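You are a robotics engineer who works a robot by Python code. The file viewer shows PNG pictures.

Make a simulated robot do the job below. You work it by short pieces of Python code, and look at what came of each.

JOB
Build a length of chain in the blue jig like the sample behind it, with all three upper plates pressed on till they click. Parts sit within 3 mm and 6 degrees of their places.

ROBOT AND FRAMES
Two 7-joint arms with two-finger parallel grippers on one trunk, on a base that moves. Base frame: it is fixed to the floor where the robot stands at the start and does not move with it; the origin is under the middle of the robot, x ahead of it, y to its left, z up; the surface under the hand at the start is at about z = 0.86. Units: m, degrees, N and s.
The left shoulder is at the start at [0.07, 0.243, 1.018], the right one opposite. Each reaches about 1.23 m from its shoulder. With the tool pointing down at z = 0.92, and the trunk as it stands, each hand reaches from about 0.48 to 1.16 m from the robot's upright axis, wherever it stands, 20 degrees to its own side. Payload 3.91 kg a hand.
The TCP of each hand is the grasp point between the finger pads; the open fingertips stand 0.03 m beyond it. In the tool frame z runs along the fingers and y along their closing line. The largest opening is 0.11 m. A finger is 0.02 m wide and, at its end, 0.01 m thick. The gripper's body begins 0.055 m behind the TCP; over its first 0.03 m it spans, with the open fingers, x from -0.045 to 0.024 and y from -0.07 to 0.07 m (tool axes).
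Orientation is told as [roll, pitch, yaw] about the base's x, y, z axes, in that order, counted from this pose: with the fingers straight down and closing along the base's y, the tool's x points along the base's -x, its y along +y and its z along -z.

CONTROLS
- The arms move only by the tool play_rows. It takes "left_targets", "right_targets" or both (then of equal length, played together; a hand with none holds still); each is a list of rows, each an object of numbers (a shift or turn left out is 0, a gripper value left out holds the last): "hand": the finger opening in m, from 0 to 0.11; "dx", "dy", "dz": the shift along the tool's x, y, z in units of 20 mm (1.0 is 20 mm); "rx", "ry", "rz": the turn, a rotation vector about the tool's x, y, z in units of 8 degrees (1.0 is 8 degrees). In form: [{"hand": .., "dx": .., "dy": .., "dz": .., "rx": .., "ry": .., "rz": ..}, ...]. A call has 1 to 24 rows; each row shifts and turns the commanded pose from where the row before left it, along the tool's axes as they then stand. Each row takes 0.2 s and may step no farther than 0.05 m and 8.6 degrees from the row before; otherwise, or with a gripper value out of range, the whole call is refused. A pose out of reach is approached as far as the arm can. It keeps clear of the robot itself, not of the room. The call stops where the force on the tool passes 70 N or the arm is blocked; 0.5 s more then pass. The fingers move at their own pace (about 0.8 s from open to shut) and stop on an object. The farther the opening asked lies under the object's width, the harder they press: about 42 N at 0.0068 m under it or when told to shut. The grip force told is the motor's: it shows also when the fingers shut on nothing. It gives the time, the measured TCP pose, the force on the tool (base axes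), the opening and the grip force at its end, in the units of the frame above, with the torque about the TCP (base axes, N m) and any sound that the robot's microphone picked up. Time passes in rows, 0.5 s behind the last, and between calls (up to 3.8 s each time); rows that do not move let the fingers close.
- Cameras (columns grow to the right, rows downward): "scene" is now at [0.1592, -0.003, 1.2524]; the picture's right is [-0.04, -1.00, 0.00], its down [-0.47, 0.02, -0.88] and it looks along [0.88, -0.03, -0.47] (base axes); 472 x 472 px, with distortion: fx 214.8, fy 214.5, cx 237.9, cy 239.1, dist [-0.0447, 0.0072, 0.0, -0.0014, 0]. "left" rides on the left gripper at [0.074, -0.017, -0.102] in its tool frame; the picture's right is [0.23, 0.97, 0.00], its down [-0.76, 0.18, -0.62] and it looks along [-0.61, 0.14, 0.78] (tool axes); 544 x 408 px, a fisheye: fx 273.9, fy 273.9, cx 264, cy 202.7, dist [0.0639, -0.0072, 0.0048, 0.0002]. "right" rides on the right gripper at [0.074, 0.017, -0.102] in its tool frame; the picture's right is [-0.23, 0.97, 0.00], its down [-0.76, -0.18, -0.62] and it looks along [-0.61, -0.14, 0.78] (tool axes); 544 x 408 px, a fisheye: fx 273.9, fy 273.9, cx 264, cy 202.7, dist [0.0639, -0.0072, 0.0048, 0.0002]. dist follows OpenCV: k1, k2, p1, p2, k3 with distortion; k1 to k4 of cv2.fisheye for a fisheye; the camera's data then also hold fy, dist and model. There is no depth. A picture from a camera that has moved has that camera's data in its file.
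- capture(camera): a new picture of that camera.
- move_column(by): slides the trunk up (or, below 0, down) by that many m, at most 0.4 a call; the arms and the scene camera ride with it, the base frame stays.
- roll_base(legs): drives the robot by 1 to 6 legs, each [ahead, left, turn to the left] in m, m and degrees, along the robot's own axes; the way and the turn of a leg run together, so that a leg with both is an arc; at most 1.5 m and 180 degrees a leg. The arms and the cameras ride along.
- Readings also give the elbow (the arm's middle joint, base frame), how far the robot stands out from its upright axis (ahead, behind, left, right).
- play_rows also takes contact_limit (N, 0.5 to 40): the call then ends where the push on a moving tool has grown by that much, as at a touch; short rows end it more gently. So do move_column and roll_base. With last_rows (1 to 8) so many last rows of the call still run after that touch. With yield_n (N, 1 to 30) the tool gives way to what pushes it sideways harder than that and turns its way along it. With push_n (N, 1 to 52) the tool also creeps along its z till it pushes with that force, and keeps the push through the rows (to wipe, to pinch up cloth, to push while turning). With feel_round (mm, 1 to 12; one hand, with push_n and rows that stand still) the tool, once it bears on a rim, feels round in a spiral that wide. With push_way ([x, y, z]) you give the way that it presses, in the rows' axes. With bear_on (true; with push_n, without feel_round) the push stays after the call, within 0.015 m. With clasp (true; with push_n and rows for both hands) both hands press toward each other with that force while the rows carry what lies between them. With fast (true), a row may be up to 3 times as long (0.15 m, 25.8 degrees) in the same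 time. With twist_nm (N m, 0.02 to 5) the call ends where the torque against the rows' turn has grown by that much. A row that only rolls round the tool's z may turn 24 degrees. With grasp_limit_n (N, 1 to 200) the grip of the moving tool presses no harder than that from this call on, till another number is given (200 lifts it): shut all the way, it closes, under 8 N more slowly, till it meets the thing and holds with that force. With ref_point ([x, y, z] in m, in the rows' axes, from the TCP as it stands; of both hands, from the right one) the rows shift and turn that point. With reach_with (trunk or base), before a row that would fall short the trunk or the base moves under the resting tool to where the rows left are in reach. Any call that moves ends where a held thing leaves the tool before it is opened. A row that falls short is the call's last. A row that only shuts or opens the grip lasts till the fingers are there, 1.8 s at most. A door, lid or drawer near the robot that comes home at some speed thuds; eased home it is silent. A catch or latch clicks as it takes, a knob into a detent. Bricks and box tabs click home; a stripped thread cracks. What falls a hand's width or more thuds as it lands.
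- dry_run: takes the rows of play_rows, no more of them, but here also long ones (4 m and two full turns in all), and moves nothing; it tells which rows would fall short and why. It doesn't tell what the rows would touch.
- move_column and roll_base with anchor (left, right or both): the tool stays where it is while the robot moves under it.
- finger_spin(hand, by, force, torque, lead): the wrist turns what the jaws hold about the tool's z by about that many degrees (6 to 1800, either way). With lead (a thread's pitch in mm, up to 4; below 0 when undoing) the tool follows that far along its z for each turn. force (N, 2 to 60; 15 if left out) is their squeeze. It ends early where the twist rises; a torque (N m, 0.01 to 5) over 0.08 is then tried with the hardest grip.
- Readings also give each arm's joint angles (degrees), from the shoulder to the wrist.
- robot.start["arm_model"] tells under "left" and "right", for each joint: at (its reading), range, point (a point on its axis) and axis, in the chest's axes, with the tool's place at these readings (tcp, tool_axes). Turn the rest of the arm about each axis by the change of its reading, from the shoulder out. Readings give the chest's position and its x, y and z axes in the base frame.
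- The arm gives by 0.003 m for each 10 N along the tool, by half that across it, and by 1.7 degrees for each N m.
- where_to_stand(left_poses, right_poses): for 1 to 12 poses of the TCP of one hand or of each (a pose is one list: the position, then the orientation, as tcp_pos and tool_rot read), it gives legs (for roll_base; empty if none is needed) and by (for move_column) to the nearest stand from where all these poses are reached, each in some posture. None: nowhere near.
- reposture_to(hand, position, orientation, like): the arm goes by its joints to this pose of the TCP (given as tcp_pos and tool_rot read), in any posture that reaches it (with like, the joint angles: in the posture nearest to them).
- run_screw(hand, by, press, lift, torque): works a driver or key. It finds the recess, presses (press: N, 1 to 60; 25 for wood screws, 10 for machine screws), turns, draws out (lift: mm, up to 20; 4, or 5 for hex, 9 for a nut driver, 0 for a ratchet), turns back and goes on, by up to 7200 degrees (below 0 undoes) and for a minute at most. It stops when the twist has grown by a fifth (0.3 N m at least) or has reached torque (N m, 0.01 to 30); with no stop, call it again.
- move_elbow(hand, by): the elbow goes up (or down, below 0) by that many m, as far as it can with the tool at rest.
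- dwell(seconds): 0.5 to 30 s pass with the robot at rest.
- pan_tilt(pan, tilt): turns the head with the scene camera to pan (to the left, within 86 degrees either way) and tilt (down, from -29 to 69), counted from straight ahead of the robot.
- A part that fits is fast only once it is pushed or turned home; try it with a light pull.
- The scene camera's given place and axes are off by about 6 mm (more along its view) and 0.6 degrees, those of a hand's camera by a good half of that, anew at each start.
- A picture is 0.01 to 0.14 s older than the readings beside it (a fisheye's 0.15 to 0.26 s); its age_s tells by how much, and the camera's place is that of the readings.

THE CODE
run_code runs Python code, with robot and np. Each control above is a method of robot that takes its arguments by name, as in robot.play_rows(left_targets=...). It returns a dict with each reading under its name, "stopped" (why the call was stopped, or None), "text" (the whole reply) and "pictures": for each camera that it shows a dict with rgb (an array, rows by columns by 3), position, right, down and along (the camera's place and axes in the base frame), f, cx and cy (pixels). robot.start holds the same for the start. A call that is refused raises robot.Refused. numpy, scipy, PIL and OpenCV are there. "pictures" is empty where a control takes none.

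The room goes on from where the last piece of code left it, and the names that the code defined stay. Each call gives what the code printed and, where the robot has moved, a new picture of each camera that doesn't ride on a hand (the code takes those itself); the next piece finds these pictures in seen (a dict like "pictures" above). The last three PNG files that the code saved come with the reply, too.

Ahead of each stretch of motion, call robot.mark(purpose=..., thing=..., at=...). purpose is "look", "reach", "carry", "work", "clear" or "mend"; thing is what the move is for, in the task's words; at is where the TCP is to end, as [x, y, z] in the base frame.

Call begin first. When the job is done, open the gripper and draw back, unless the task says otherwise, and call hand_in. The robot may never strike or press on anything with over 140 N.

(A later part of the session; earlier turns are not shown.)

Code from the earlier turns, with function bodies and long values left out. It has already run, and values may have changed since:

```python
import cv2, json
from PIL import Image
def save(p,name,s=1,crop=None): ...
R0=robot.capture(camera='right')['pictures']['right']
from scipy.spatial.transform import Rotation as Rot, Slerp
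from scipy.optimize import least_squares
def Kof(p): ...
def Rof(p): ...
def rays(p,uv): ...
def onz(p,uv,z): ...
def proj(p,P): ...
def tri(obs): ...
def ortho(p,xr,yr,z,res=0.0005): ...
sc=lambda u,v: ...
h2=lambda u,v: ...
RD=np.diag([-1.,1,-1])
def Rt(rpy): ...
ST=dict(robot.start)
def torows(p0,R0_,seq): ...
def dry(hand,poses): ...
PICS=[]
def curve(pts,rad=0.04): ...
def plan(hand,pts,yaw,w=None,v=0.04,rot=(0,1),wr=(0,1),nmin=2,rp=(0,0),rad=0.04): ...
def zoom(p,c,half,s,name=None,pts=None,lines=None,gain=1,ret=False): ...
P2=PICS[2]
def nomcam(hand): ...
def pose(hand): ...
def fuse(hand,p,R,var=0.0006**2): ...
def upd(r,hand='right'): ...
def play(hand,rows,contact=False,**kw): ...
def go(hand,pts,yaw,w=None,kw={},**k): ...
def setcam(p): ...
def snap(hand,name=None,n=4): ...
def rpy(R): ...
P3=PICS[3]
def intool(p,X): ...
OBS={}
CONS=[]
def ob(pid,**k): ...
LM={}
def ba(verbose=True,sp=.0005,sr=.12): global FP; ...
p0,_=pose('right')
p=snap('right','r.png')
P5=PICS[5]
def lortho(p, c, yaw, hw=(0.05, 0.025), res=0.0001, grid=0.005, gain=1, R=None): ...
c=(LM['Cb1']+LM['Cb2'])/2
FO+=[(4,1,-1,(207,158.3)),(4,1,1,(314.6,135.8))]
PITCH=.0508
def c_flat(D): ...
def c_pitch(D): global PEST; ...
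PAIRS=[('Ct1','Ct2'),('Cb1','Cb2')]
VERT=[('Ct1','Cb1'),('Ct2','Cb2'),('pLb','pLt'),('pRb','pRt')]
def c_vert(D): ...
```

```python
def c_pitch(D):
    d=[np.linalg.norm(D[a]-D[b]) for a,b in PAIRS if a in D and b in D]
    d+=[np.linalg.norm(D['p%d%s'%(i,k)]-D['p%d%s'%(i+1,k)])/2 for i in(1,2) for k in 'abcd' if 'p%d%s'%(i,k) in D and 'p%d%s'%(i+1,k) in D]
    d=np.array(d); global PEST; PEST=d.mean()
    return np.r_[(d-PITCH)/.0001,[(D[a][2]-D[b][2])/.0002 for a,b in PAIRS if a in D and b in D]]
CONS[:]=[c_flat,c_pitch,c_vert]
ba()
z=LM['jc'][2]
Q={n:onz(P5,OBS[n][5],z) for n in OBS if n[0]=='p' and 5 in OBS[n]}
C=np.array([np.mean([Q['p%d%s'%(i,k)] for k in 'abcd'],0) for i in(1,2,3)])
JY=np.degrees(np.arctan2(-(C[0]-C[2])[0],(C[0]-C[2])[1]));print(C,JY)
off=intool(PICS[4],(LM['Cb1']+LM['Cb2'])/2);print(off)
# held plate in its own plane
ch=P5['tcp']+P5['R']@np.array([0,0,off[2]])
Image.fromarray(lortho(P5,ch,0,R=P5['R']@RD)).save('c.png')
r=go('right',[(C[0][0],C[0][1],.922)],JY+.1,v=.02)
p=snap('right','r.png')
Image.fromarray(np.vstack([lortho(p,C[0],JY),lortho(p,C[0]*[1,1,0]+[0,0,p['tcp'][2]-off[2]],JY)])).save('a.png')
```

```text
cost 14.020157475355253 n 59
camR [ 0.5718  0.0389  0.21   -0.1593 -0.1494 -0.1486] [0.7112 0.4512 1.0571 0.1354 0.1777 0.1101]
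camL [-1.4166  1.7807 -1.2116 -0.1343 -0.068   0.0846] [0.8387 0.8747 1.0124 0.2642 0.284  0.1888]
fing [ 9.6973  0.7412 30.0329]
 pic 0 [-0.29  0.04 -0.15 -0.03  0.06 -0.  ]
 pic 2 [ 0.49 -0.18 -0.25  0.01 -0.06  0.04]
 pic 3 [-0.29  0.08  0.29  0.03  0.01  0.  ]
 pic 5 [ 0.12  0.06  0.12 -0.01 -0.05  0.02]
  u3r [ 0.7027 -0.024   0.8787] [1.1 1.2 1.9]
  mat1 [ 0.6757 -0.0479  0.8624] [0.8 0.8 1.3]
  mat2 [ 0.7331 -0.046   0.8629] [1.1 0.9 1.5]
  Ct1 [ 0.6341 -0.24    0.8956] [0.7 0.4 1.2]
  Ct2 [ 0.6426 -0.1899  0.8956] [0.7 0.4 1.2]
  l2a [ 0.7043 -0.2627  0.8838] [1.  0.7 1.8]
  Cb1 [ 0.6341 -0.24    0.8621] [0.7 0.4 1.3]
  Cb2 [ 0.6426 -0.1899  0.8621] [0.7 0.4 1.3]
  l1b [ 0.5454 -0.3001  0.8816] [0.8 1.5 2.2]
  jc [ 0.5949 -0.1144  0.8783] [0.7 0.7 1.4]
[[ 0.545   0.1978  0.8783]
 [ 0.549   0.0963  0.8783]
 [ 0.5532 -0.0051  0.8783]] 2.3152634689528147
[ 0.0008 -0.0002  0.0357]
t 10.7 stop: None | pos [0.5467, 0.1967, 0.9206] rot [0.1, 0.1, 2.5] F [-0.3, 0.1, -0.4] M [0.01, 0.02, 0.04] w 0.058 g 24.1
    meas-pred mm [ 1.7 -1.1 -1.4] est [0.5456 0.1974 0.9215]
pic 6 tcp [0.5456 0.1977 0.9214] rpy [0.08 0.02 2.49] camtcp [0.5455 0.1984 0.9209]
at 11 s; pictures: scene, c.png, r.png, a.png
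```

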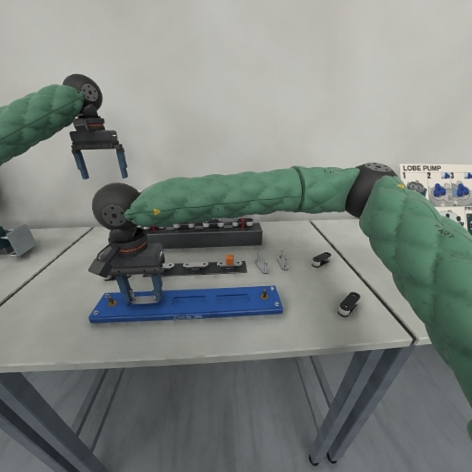

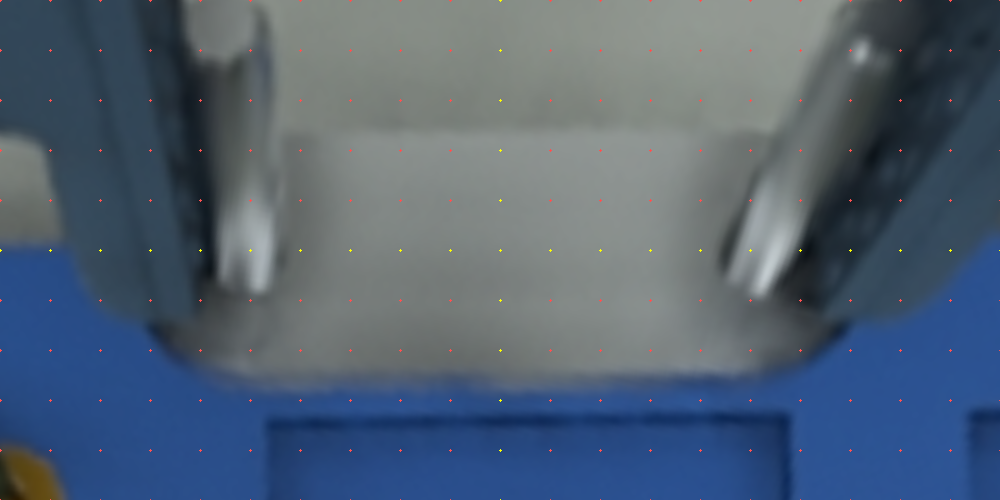

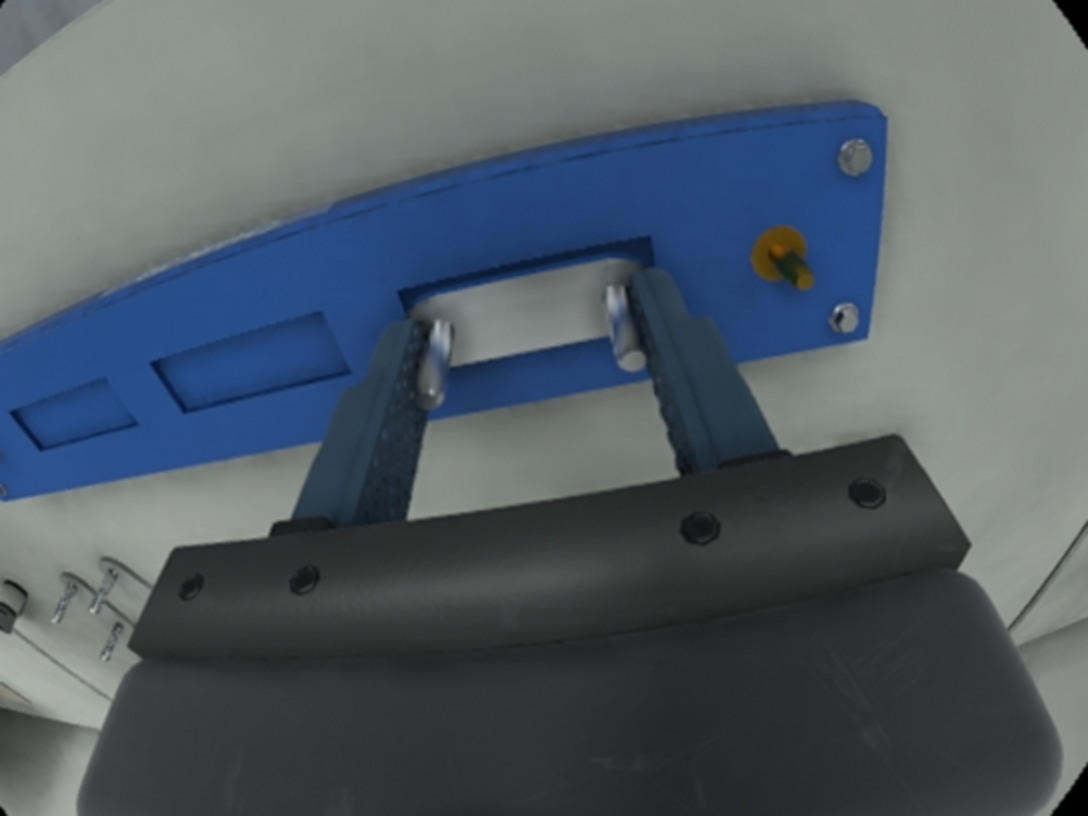

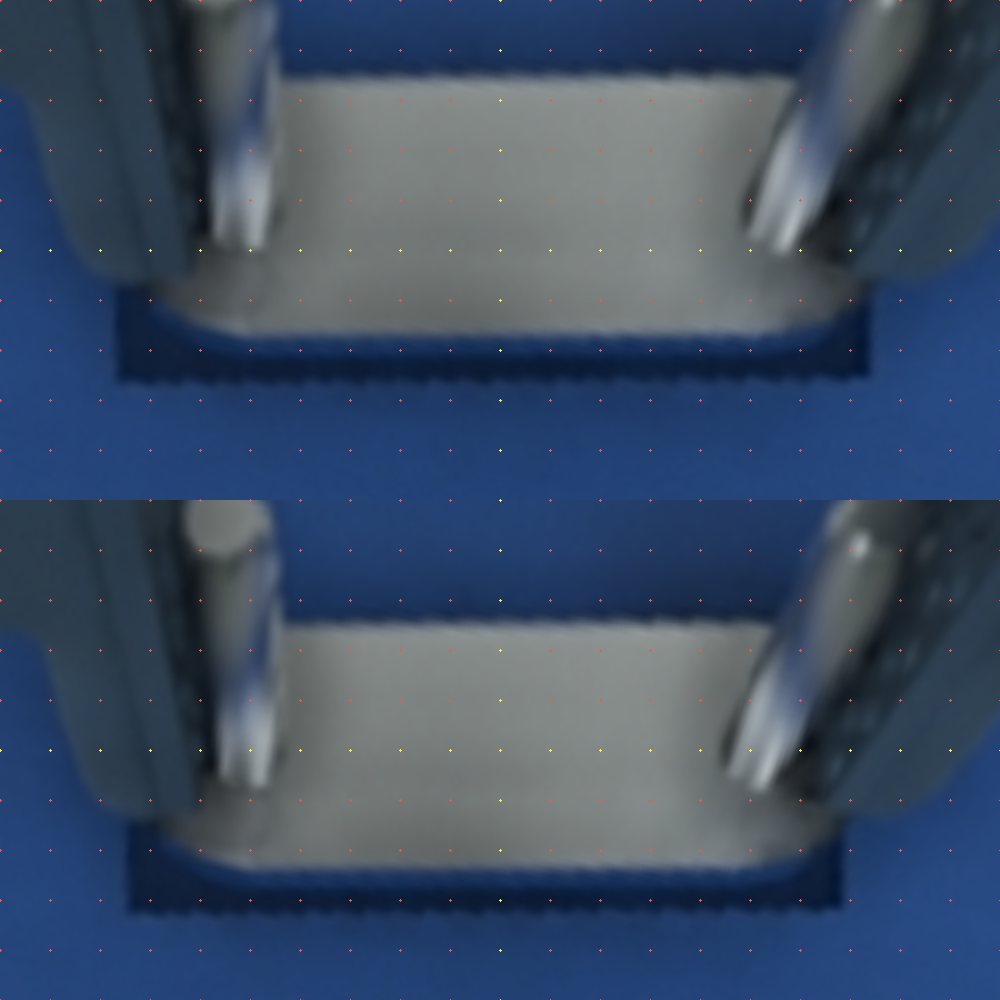

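```python
def down(hand,dxy,depth,dyaw=0,step=.0015,lim=4,nc=2,**kw):
    p,R=pose(hand); n=int(np.ceil(depth/step)); seq=[]
    for i in range(1,n+1):
        f=min(1,i/nc); seq.append((p+[dxy[0]*f,dxy[1]*f,-depth*i/n],Rot.from_euler('z',dyaw*f,degrees=True).as_matrix()@R,None))
    return play(hand,torows(p,R,seq),contact_limit=lim,**kw)
r=down('right',(-.0008,.0007),.0105)
p=snap('right')
Image.fromarray(np.vstack([lortho(p,C[0],JY),lortho(p,C[0]*[1,1,0]+[0,0,p['tcp'][2]-off[2]],JY)])).save('a.png')
```

```text
t 12.6 stop: stopped in row 7 (right hand): the force on the tool changed by as much as was asked; the commanded pose now lies on the row's line, as far along as the tool got | pos [0.5454, 0.1985, 0.9135] rot [0.1, -0.1, 2.4] F [1.1, 0.8, -1.2] M [-0.01, -0.01, 0.0] w 0.058 g 23.6
    > stopped in row 7 (right hand): the force on the tool changed by as much as was asked; the commanded pose now lies on the row's line, as far along as the tool got
    meas-pred mm [0.6 0.1 2.6] est [0.5454 0.1985 0.9135]
pic 7 tcp [0.5452 0.1985 0.9135] rpy [ 0.01 -0.13  2.42] camtcp [0.545  0.1985 0.9135]
at 13 s; pictures: scene, a.png
```

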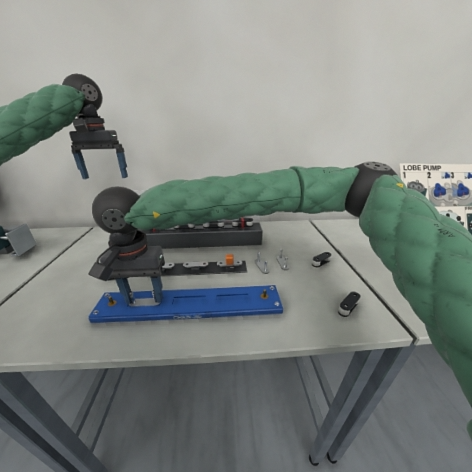

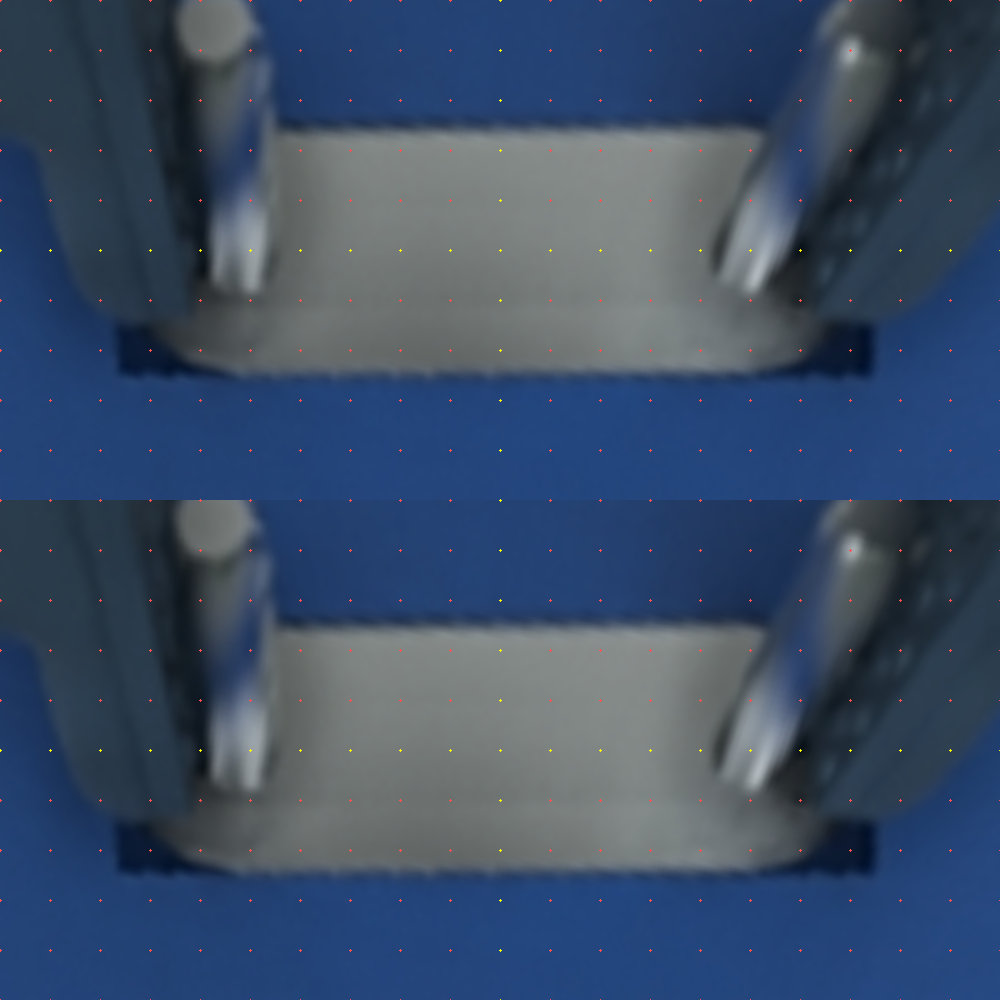

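```python
ob(3,Ab1=(451.5,155.5),Ab2=(466,202.7)); ob(2,Ab1=(407.3,112.3),Ab2=(426,154.7))
def axis(a,b,near):
    d=np.array(b)-a; y=np.degrees(np.arctan2(-d[0],d[1])); y=(y-near+90)%180-90+near
    return (np.array(a)+b)/2,y,np.linalg.norm(d)
for p in(P2,P3): print(axis(*onz(p,[OBS['Ab1'][p['id']],OBS['Ab2'][p['id']]],.8625),-90))
print(axis(*onz(R0,[(304.8,42.8),(313.7,77.3)],.8625),-90))
cA,yA,_=axis(*onz(P3,[OBS['Ab1'][3],OBS['Ab2'][3]],.8625),-90)
p0,_=pose('right')
robot.mark(purpose='clear',thing='pin plate',at=[p0[0],p0[1],.97])
r=play('right',[dict(hand=.078)])
p=snap('right','r.png')
robot.mark(purpose='reach',thing='pin plate',at=[cA[0],cA[1],.898])
r=go('right',[(p0[0],p0[1],.985),(cA[0],cA[1],.985),(cA[0],cA[1],.94)],yA,rot=(.15,.88),rad=.03)
p=snap('right','r2.png')
Image.fromarray(lortho(p,cA,yA)).save('a.png')
```

```text
(array([ 0.7038, -0.0942,  0.8625]), np.float64(-73.27903066914867), np.float64(0.051196516284219146))
(array([ 0.705 , -0.0934,  0.8625]), np.float64(-72.89453311030627), np.float64(0.05127510097587994))
(array([ 0.7199, -0.1636,  0.8625]), np.float64(-85.28035727628964), np.float64(0.05000351892417199))
t 13.2 stop: None | pos [0.5447, 0.1984, 0.9124] rot [0.1, 0.0, 2.4] F [-0.7, 0.3, 1.2] M [0.03, 0.01, 0.01] w 0.0779 g 0.1
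    > left_mean force: [-0.16, 0.06, -0.32]
    > right_mean force: [0.61, 0.21, 0.0]
    meas-pred mm [-0.5 -0.1 -1.1] est [0.545  0.1985 0.9131]
pic 8 tcp [0.5448 0.1985 0.9134] rpy [ 0.01 -0.11  2.4 ] camtcp [0.5441 0.1986 0.9144]
t 16.7 stop: None | pos [0.7037, -0.0948, 0.9415] rot [0.1, -0.1, -73.0] F [1.2, 0.1, 0.6] M [-0.02, -0.01, 0.0] w 0.0779 g 0.2
    meas-pred mm [-1.3 -1.4  1.5] est [ 0.7043 -0.0942  0.9408]
pic 9 tcp [ 0.7045 -0.0941  0.9409] rpy [  0.06  -0.11 -72.89] camtcp [ 0.7047 -0.0941  0.9412]
at 17 s; pictures: scene, r.png, r2.png, a.png
```

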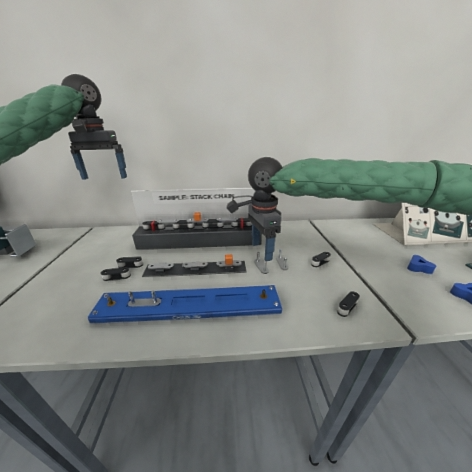

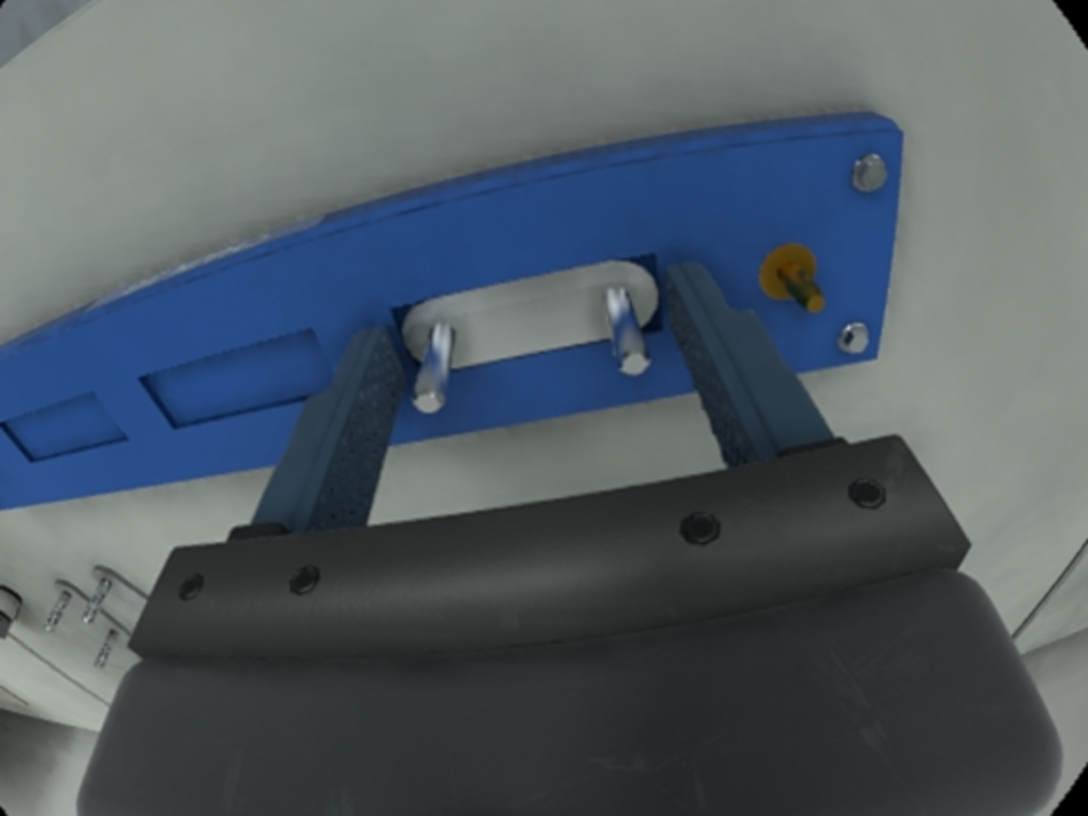

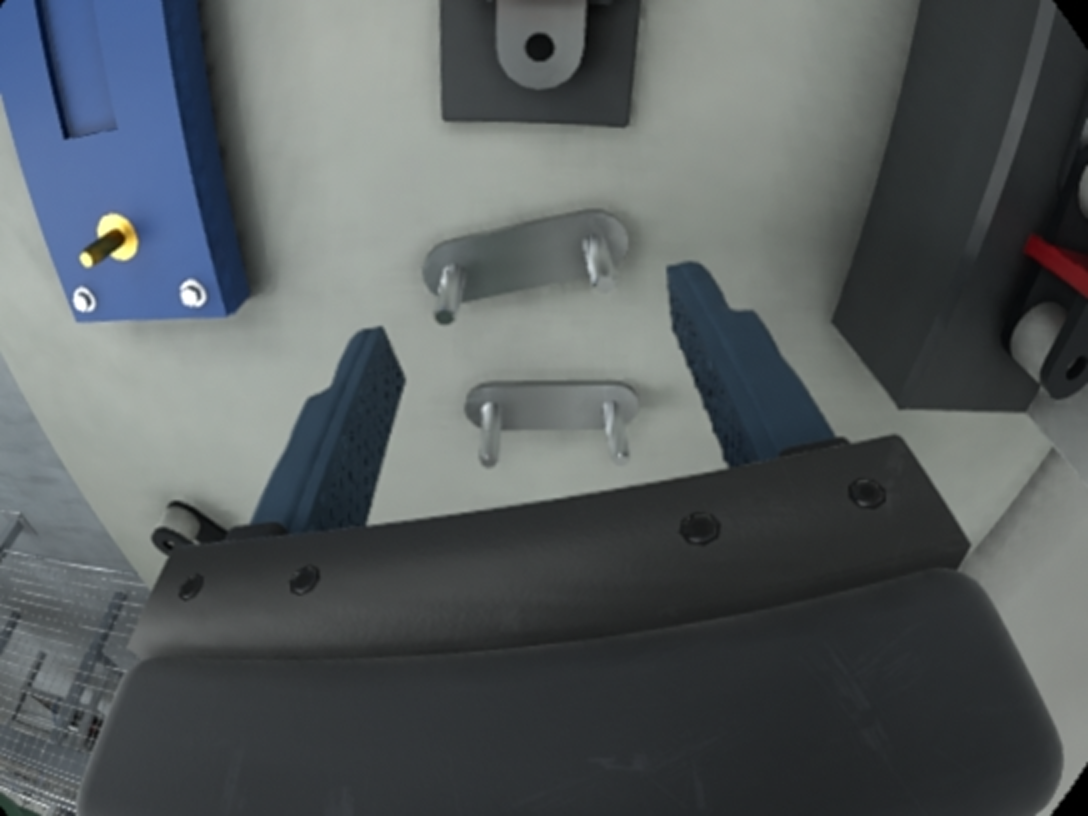

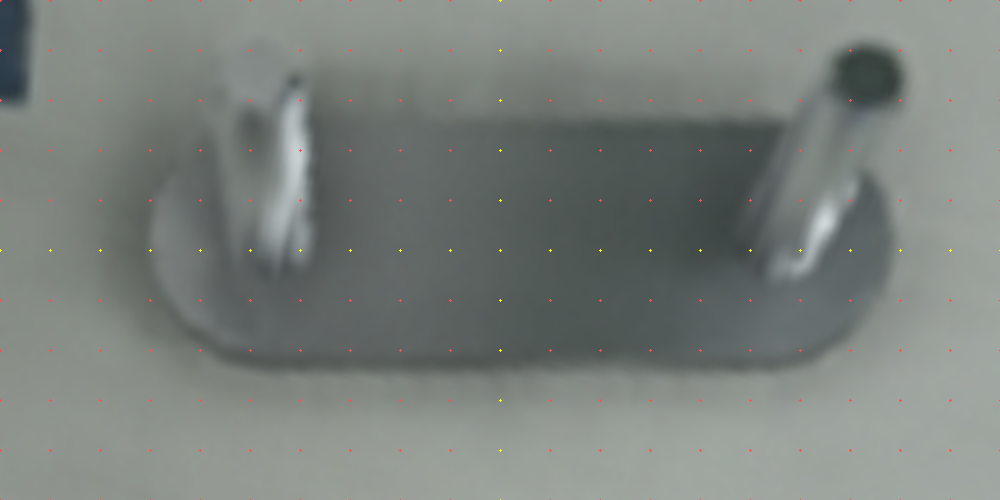

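```python
def tiles(items,name,half=14,s=10,cols=5,gain=1.2):
    ims=[]
    for p,uv,lab in items:
        x0,y0=int(uv[0]-half),int(uv[1]-half)
        M=np.array([[s,0,-(uv[0]-half)*s],[0,s,-(uv[1]-half)*s]],float)
        im=cv2.warpAffine(p['rgb'],M,(2*half*s,2*half*s),flags=cv2.INTER_CUBIC)
        im=(255*(im/255.)**(1/gain)).astype(np.uint8)
        cv2.circle(im,(half*s,half*s),2,(255,0,0),-1)
        cv2.putText(im,'%d %s %.1f,%.1f'%(p['id'],lab,uv[0],uv[1]),(4,14),0,.45,(255,255,0),1); im[0]=0;im[:,0]=0
        ims.append(im)
    while len(ims)%cols: ims.append(np.zeros_like(ims[0]))
    Image.fromarray(np.vstack([np.hstack(ims[i:i+cols]) for i in range(0,len(ims),cols)])).save(name)
    TILES[name]=(items,half,s,cols)
TILES={}
def pick(name,pts):
    items,half,s,cols=TILES[name]; T=2*half*s
    for x,y in pts:
        i=int(y//T)*cols+int(x//T); p,uv,lab=items[i]
        ob(p['id'],**{lab:(uv[0]-half+(x%T)/s,uv[1]-half+(y%T)/s)})
P8,P9=PICS[8],PICS[9]
W=dict(Q);W.update(LM)
it=[(P9,proj(P9,W[n])[0],n) for n in('u3r','mat1','mat2','jc','p3b','p3c','pRb')]+[(P9,(43,129),'pRt'),(P9,(222,158),'At1'),(P9,(302,141),'At2'),(P9,(244,229),'Bt1'),(P9,(310,229),'Bt2'),(P9,(84,272),'l1a')]
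it+=[(P5,(7,202),'pRt'),(P3,(476,184),'At1'),(P3,(485,231),'At2')]
tiles(it,'a.png')
it=[(P8,proj(P8,W[n])[0],n) for n in('p1a','p1b','p1d','p2a','p2b','p2c','p3a','p3c','p3d','jd','pLb')]+[(P8,(407,151),'pLt'),(P8,(214,201),'t2'),(P8,(317,182),'t1')]
tiles(it,'b.png')
```

```text
Traceback (most recent call last):
  File "code17", line 26, in <module>
    it=[(P8,proj(P8,W[n])[0],n) for n in('p1a','p1b','p1d','p2a','p2b','p2c','p3a','p3c','p3d','jd','pLb')]+[(P8,(407,151),'pLt'),(P8,(214,201),'t2'),(P8,(317,182),'t1')]
                    ~^^^
KeyError: 'jd'
at 17 s; pictures: a.png
```

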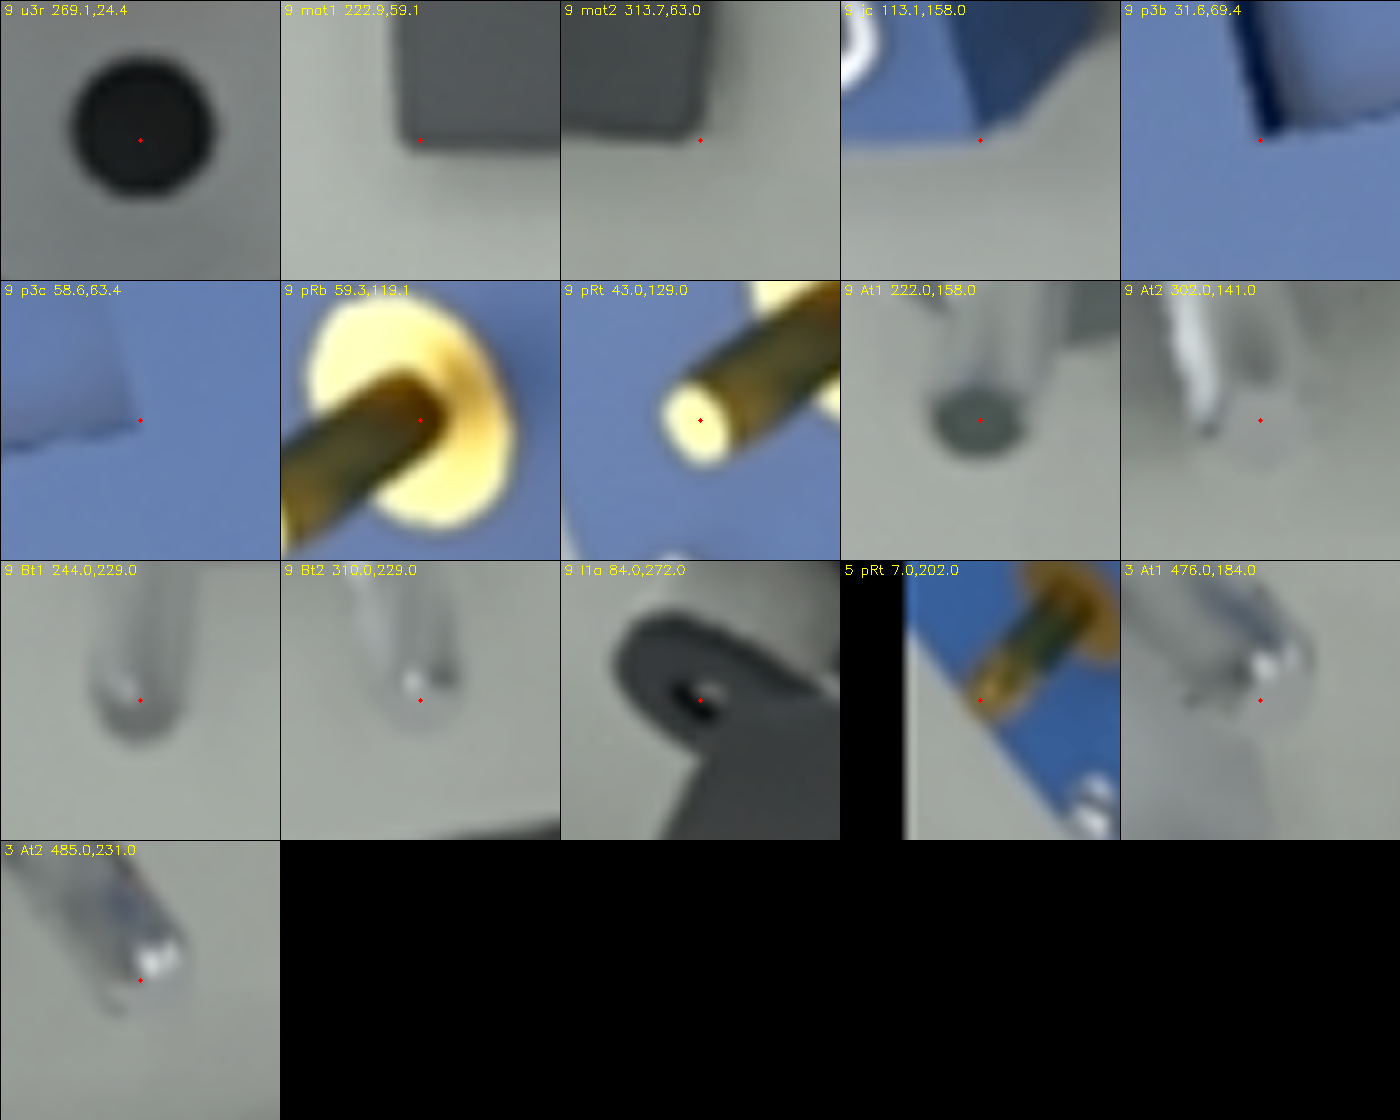

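```python
pick('a.png',[(143,127),(404,152),(697,143),(978,141),(1262,143),(141,429),(410,411),(697,424),(978,425),(1262,433),(137,712),(420,706),(697,700),(977,707),(1268,703)])
W['jd']=onz(P5,OBS['jd'][5],.8783)
it=[(P8,proj(P8,W[n])[0],n) for n in('p1a','p1b','p1d','p2a','p2b','p2c','p3a','p3c','p3d','jd','pLb')]+[(P8,(407,151),'pLt'),(P8,(214,201),'t2'),(P8,(317,182),'t1')]
tiles(it,'b.png')
Image.fromarray(lortho(P8,C[0],JY)).save('a.png')
```

```text
at 17 s; pictures: b.png, a.png
```

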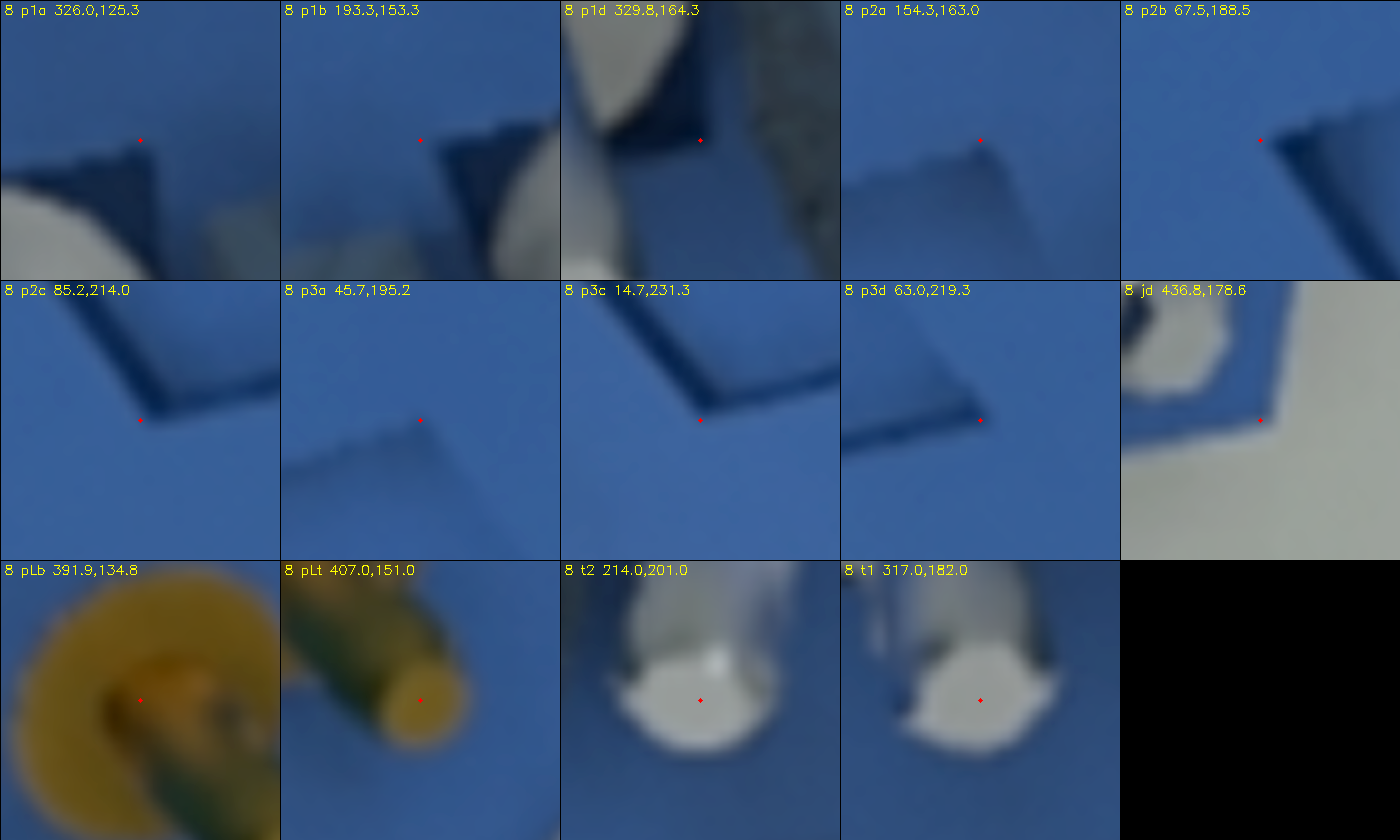

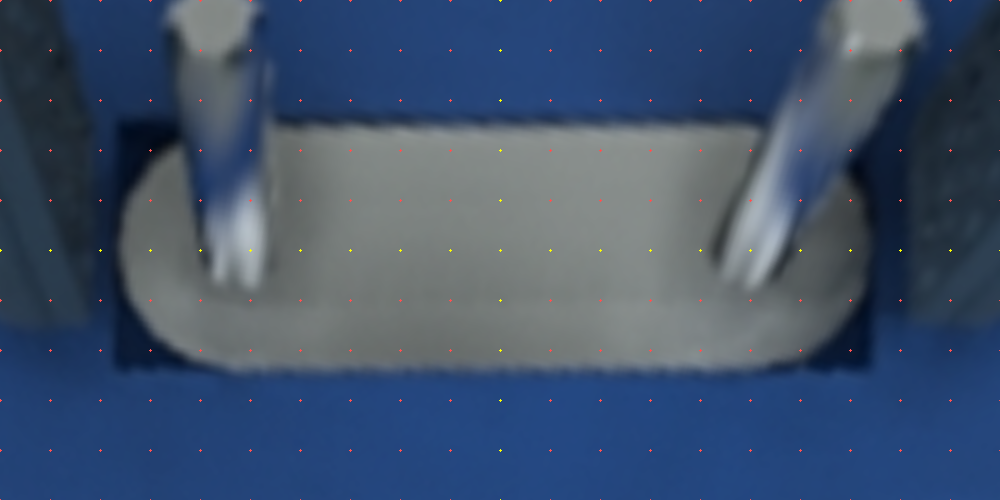

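```python
pick('b.png',[(153,143),(431,147),(712,142),(990,143),(1266,141),(151,426),(426,421),(705,419),(995,426),(1276,429),(163,707),(424,703),(697,706),(980,698)])
uvA=proj(P9,cA+Rot.from_euler('z',yA,degrees=True).as_matrix()@[.0011,-.0021,0])
PAIRS+=[('At1','At2'),('t1','t2'),('t3','t4'),('t5','t6'),('Bt1','Bt2')]
for n in('Ab1','Ab2'): OBS.pop(n)
ba()
print(onz(P9,uvA,LM['Cb1'][2]), axis(*onz(P9,[OBS['At1'][9],OBS['At2'][9]],LM['Ct1'][2]),-90), axis(*onz(P9,[OBS['Bt1'][9],OBS['Bt2'][9]],LM['Ct1'][2]),-90))
```

```text
cost 21.87817915497933 n 105
camR [ 0.864   0.3847 -0.3465 -0.0797 -0.1329 -0.1033] [0.6105 0.3296 0.8436 0.0972 0.1552 0.0873]
camL [-1.1655  1.7213 -1.6391 -0.1359 -0.0683  0.0839] [0.7968 0.875  0.919  0.2641 0.2837 0.1886]
fing [ 9.7361  0.9422 30.0645]
 pic 0 [-0.3   0.14 -0.09  0.01  0.07 -0.01]
 pic 2 [ 0.38 -0.1  -0.33  0.01 -0.06  0.05]
 pic 3 [-0.45  0.1   0.22  0.03 -0.    0.01]
 pic 5 [ 0.19  0.25  0.2   0.05 -0.08  0.03]
 pic 8 [-0.08 -0.45 -0.31 -0.06  0.01 -0.05]
 pic 9 [0.25 0.03 0.3  0.02 0.05 0.02]
  u3r [ 0.703  -0.023   0.8777] [0.5 0.5 1.1]
  mat1 [ 0.675  -0.0482  0.8632] [0.5 0.5 0.9]
  mat2 [ 0.733  -0.0458  0.863 ] [0.5 0.5 1.1]
  Ct1 [ 0.6336 -0.2398  0.896 ] [0.5 0.4 1. ]
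  Ct2 [ 0.6422 -0.1897  0.896 ] [0.5 0.4 1. ]
  l2a [ 0.7039 -0.2626  0.8842] [0.9 0.7 1.6]
  Cb1 [ 0.6336 -0.2399  0.8625] [0.5 0.4 1.1]
  Cb2 [ 0.6421 -0.1898  0.8625] [0.5 0.4 1.1]
  l1b [ 0.5448 -0.3     0.8821] [0.6 1.5 2.1]
  jc [ 0.5945 -0.1143  0.8788] [0.5 0.4 0.9]
  p1a [0.5307 0.2356 0.8788] [0.6 0.4 0.9]
  p1b [0.5339 0.1598 0.8788] [0.6 0.4 0.9]
  p1d [0.5557 0.2363 0.8788] [0.6 0.5 0.9]
  p2a [0.5347 0.1341 0.8788] [0.6 0.4 0.9]
  p2b [0.538  0.0583 0.8788] [0.6 0.4 0.9]
  p2c [0.5627 0.0591 0.8788] [0.6 0.4 0.9]
  p3a [0.5389 0.0326 0.8788] [0.6 0.4 0.9]
  p3b [ 0.5419 -0.0432  0.8788] [0.6 0.4 0.9]
  p3c [ 0.5669 -0.0424  0.8788] [0.6 0.4 0.9]
  p3d [0.5639 0.033  0.8788] [0.6 0.6 0.9]
  pLb [0.5415 0.2739 0.8798] [0.9 0.7 1.7]
  pLt [0.5415 0.2739 0.8985] [0.9 0.7 1.5]
  pRb [ 0.5558 -0.0808  0.8795] [0.6 0.5 1. ]
  jd [0.5785 0.3107 0.8788] [0.8 0.6 0.9]
  pRt [ 0.5558 -0.0808  0.8985] [0.6 0.5 1. ]
  At1 [ 0.6795 -0.1026  0.8952] [0.5 0.5 0.9]
[ 0.7034 -0.0951  0.8625] (array([ 0.7034, -0.0947,  0.896 ]), np.float64(-73.20550723491806), np.float64(0.050044674066987226)) (array([ 0.7196, -0.1605,  0.896 ]), np.float64(-85.53107894055393), np.float64(0.05011510709580022))
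at 17 s; pictures: none, as the robot has not moved
```

```python
def jigfit():
    global JC,JY,JU,JZ
    sg={'a':(-1,1),'b':(-1,-1),'c':(1,-1),'d':(1,1)}
    ns=[n for n in LM if n[0]=='p' and n[1] in '123']
    def f(x):
        R=Rot.from_euler('z',x[2],degrees=True).as_matrix()[:2,:2]
        e=[x[:2]+R@[sg[n[2]][0]*x[3],(2-int(n[1]))*2*PITCH+sg[n[2]][1]*x[4]]-LM[n][:2] for n in ns]
        e+=[x[:2]+R@[0,s*3.5*PITCH]-LM[n][:2] for n,s in(('pLb',1),('pRb',-1))]
        return np.ravel(e)*1000
    s=least_squares(f,[.549,.096,2.3,.0125,.038]); JZ=LM['jc'][2]; JC=np.r_[s.x[:2],JZ]; JY=s.x[2]; JU=np.array([-np.sin(np.radians(JY)),np.cos(np.radians(JY)),0]); print(JC,JY,s.x[3:],np.abs(s.fun).max())
jigfit()
def J(k,z=None):
    p=JC+JU*k*PITCH
    if z is not None: p[2]=z
    return p
r=go('right',[(.7034,-.0951,.898)],-73.2,v=.02,w=.07)
r=play('right',[dict(hand=0.)])
p=snap('right')
ch=p['tcp']+p['R']@np.array([0,0,p['tcp'][2]-.8623]); a=lortho(p,ch,0,R=p['R']@RD); HZ=p['tcp'][2]-.8623
assert .056<ST['right_grip_width']<.06
t=J(0,.922)
robot.mark(purpose='carry',thing='pin plate',at=list(J(0,.9135)))
p0,_=pose('right')
r=go('right',[(p0[0],p0[1],.975),(t[0],t[1],.975),t],JY,rot=(.15,.85),rad=.025)
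p=snap('right','r.png')
Image.fromarray(np.vstack([a,lortho(p,J(0),JY),lortho(p,J(0,p['tcp'][2]-HZ),JY)])).save('a.png')
```

```text
[0.5488 0.0966 0.8788] 2.287973362839113 [0.0125 0.0379] 0.3498827629266968
t 17.9 stop: None | pos [0.7036, -0.0955, 0.8993] rot [0.0, -0.2, -73.0] F [0.1, 0.5, -0.1] M [0.0, -0.01, -0.02] w 0.0706 g 0.0
    meas-pred mm [ 0.2 -0.4  1.3] est [ 0.7035 -0.0952  0.8984]
t 19.6 stop: None | pos [0.7043, -0.0942, 0.899] rot [0.0, 0.2, -73.3] F [0.8, 0.3, 1.1] M [0.06, -0.02, 0.01] w 0.0581 g 22.6
    > left_mean force: [0.01, 0.0, 0.14]
    > right_mean force: [0.29, 0.09, 0.46]
    meas-pred mm [0.8 1.  0.6] est [ 0.7037 -0.0949  0.8986]
pic 10 tcp [ 0.7039 -0.0949  0.8984] rpy [ -0.01   0.03 -73.21] camtcp [ 0.7046 -0.0949  0.8978]
t 23.2 stop: None | pos [0.5488, 0.0977, 0.9205] rot [0.1, -0.1, 2.2] F [0.0, -0.6, -0.7] M [-0.05, -0.02, 0.0] w 0.0581 g 22.5
    meas-pred mm [ 0.   1.1 -1.5] est [0.5488 0.0971 0.9212]
pic 11 tcp [0.549  0.0967 0.9214] rpy [ 0.03 -0.03  2.25] camtcp [0.5495 0.0959 0.9216]
at 23 s; pictures: scene, r.png, a.png
```

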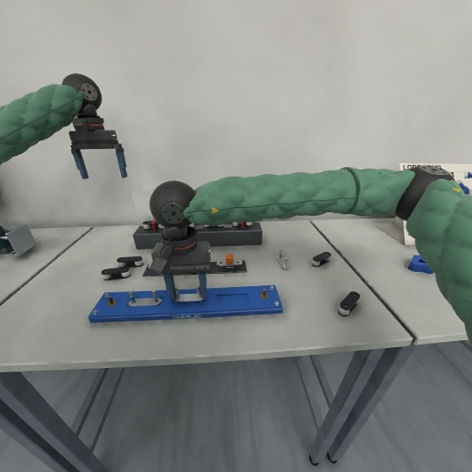

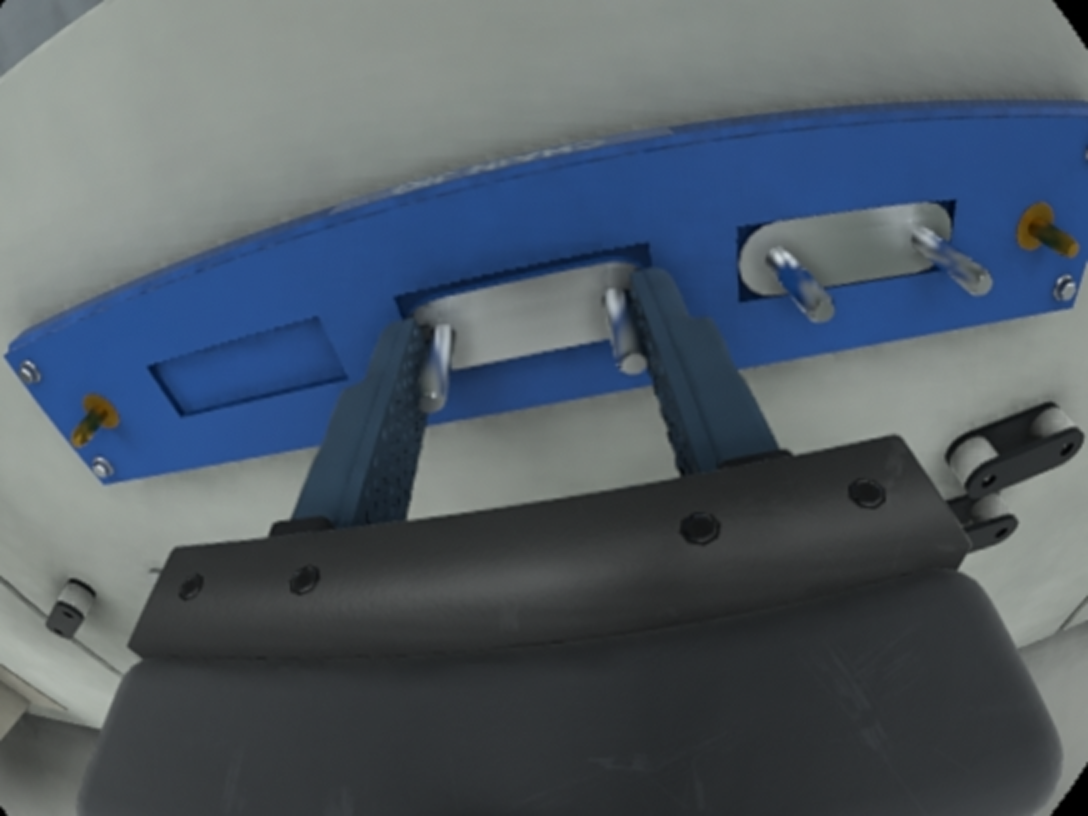

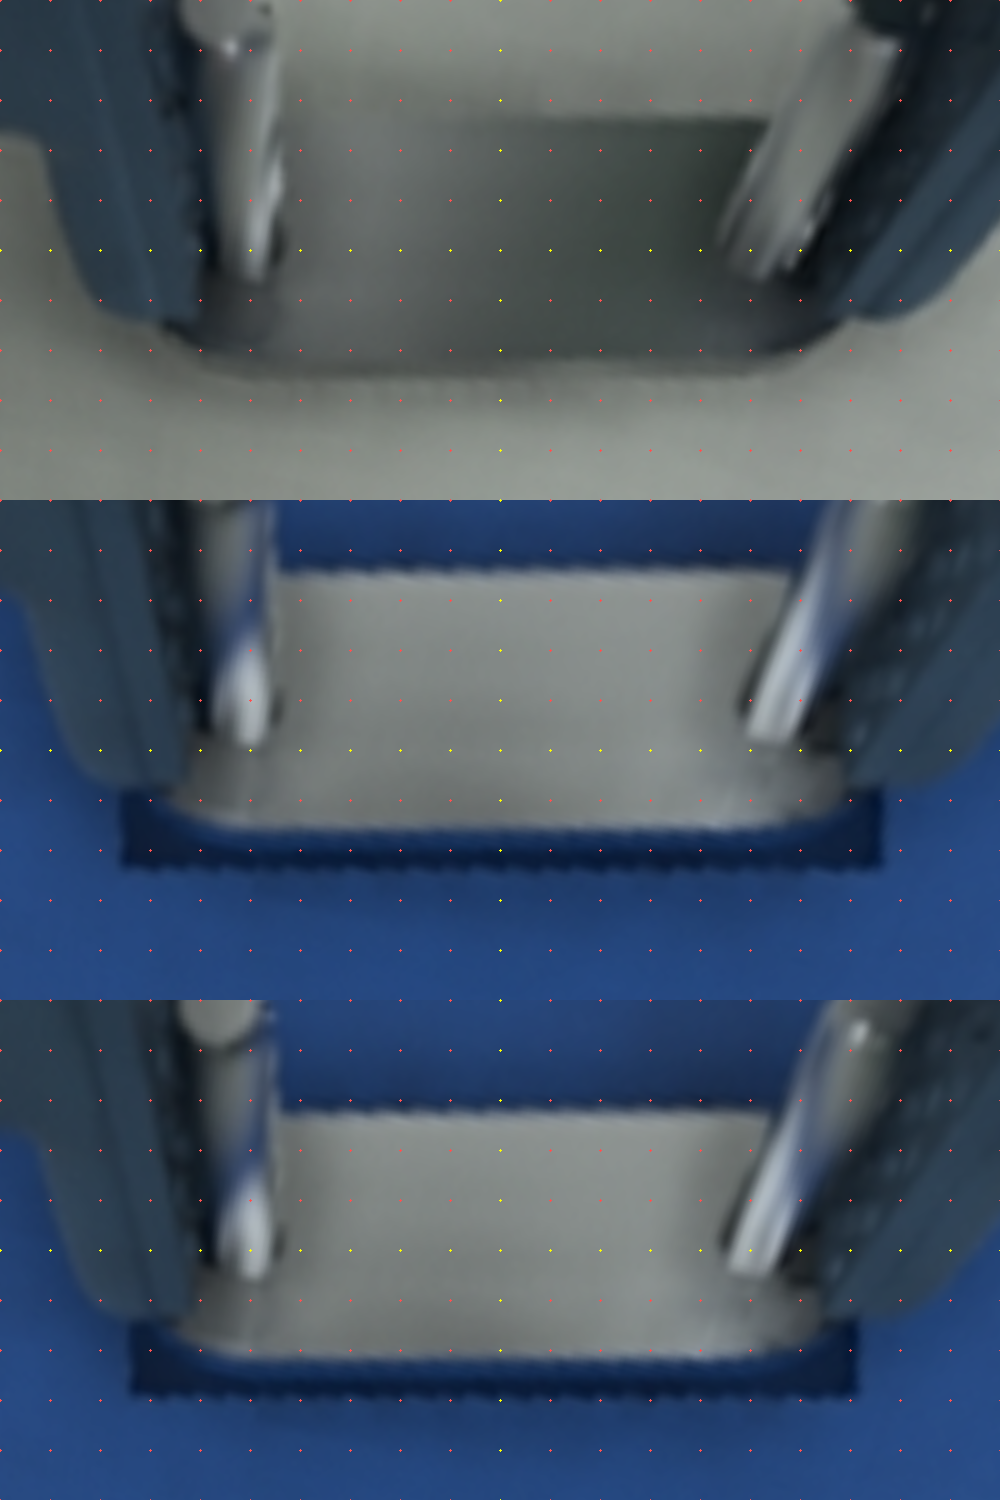

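```python
r=down('right',(-.0009,-.0002),.0105,dyaw=-.15)
p=snap('right')
Image.fromarray(lortho(p,J(0),JY)).save('a.png')
```

```text
t 25.0 stop: stopped in row 7 (right hand): the force on the tool changed by as much as was asked; the commanded pose now lies on the row's line, as far along as the tool got | pos [0.5486, 0.0957, 0.9142] rot [0.1, -0.1, 2.2] F [-0.5, 2.1, 1.2] M [-0.02, -0.02, 0.01] w 0.0581 g 22.3
    > stopped in row 7 (right hand): the force on the tool changed by as much as was asked; the commanded pose now lies on the row's line, as far along as the tool got
    meas-pred mm [ 0.5 -0.8  3.3] est [0.5486 0.0957 0.9142]
pic 12 tcp [0.5485 0.0958 0.9138] rpy [ 0.09 -0.06  2.23] camtcp [0.5483 0.096  0.9134]
at 25 s; pictures: scene, a.png
```

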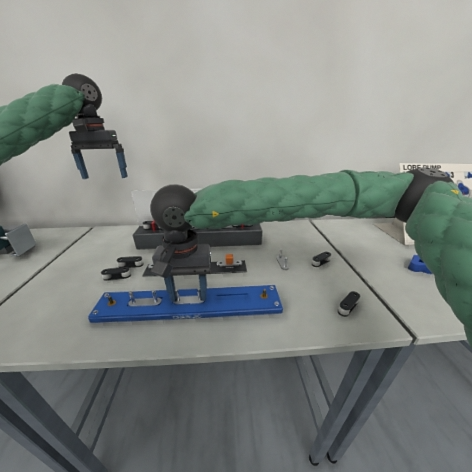

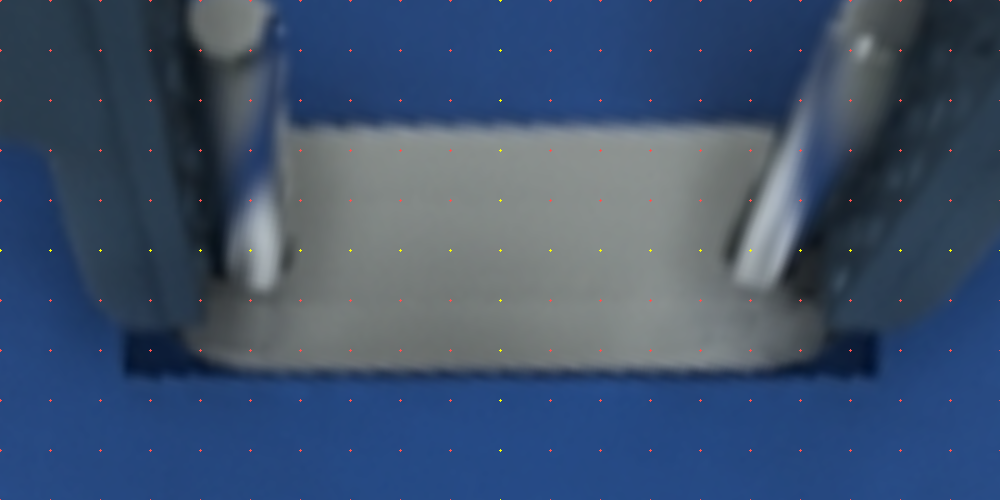

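```python
cB,yB,_=axis(*onz(P9,[OBS['Bt1'][9],OBS['Bt2'][9]],.8945),-90); cB[2]=.8623
p0,_=pose('right')
robot.mark(purpose='clear',thing='pin plate',at=[p0[0],p0[1],.97])
r=play('right',[dict(hand=.074)])
p=snap('right'); a=lortho(p,J(0),JY)
robot.mark(purpose='reach',thing='pin plate',at=[cB[0],cB[1],.898])
r=go('right',[(p0[0],p0[1],.98),(cB[0],cB[1],.975),(cB[0],cB[1],.935)],yB,rot=(.15,.9),rad=.03)
p=snap('right','r.png')
Image.fromarray(np.vstack([a,lortho(p,cB,yB)])).save('a.png')
```

```text
t 25.6 stop: None | pos [0.5486, 0.0955, 0.9137] rot [0.0, 0.0, 2.2] F [-0.7, -0.1, 0.7] M [-0.02, 0.03, 0.01] w 0.0739 g 0.0
    > left_mean force: [-0.19, 0.18, -0.55]
    > right_mean force: [0.14, 0.32, -0.16]
    meas-pred mm [ 0.1 -0.3 -0.1] est [0.5485 0.0957 0.9138]
pic 13 tcp [0.5485 0.0957 0.9135] rpy [ 0.04 -0.02  2.24] camtcp [0.5484 0.0957 0.913 ]
t 29.3 stop: None | pos [0.7187, -0.163, 0.9372] rot [-0.3, 0.1, -85.7] F [0.1, 0.0, 0.9] M [0.04, 0.0, 0.01] w 0.0739 g 0.1
    meas-pred mm [-1.1 -1.   2.2] est [ 0.7192 -0.1625  0.9362]
pic 14 tcp [ 0.7191 -0.1622  0.9363] rpy [ -0.25   0.1  -85.64] camtcp [ 0.7189 -0.1615  0.9365]
at 29 s; pictures: scene, r.png, a.png
```

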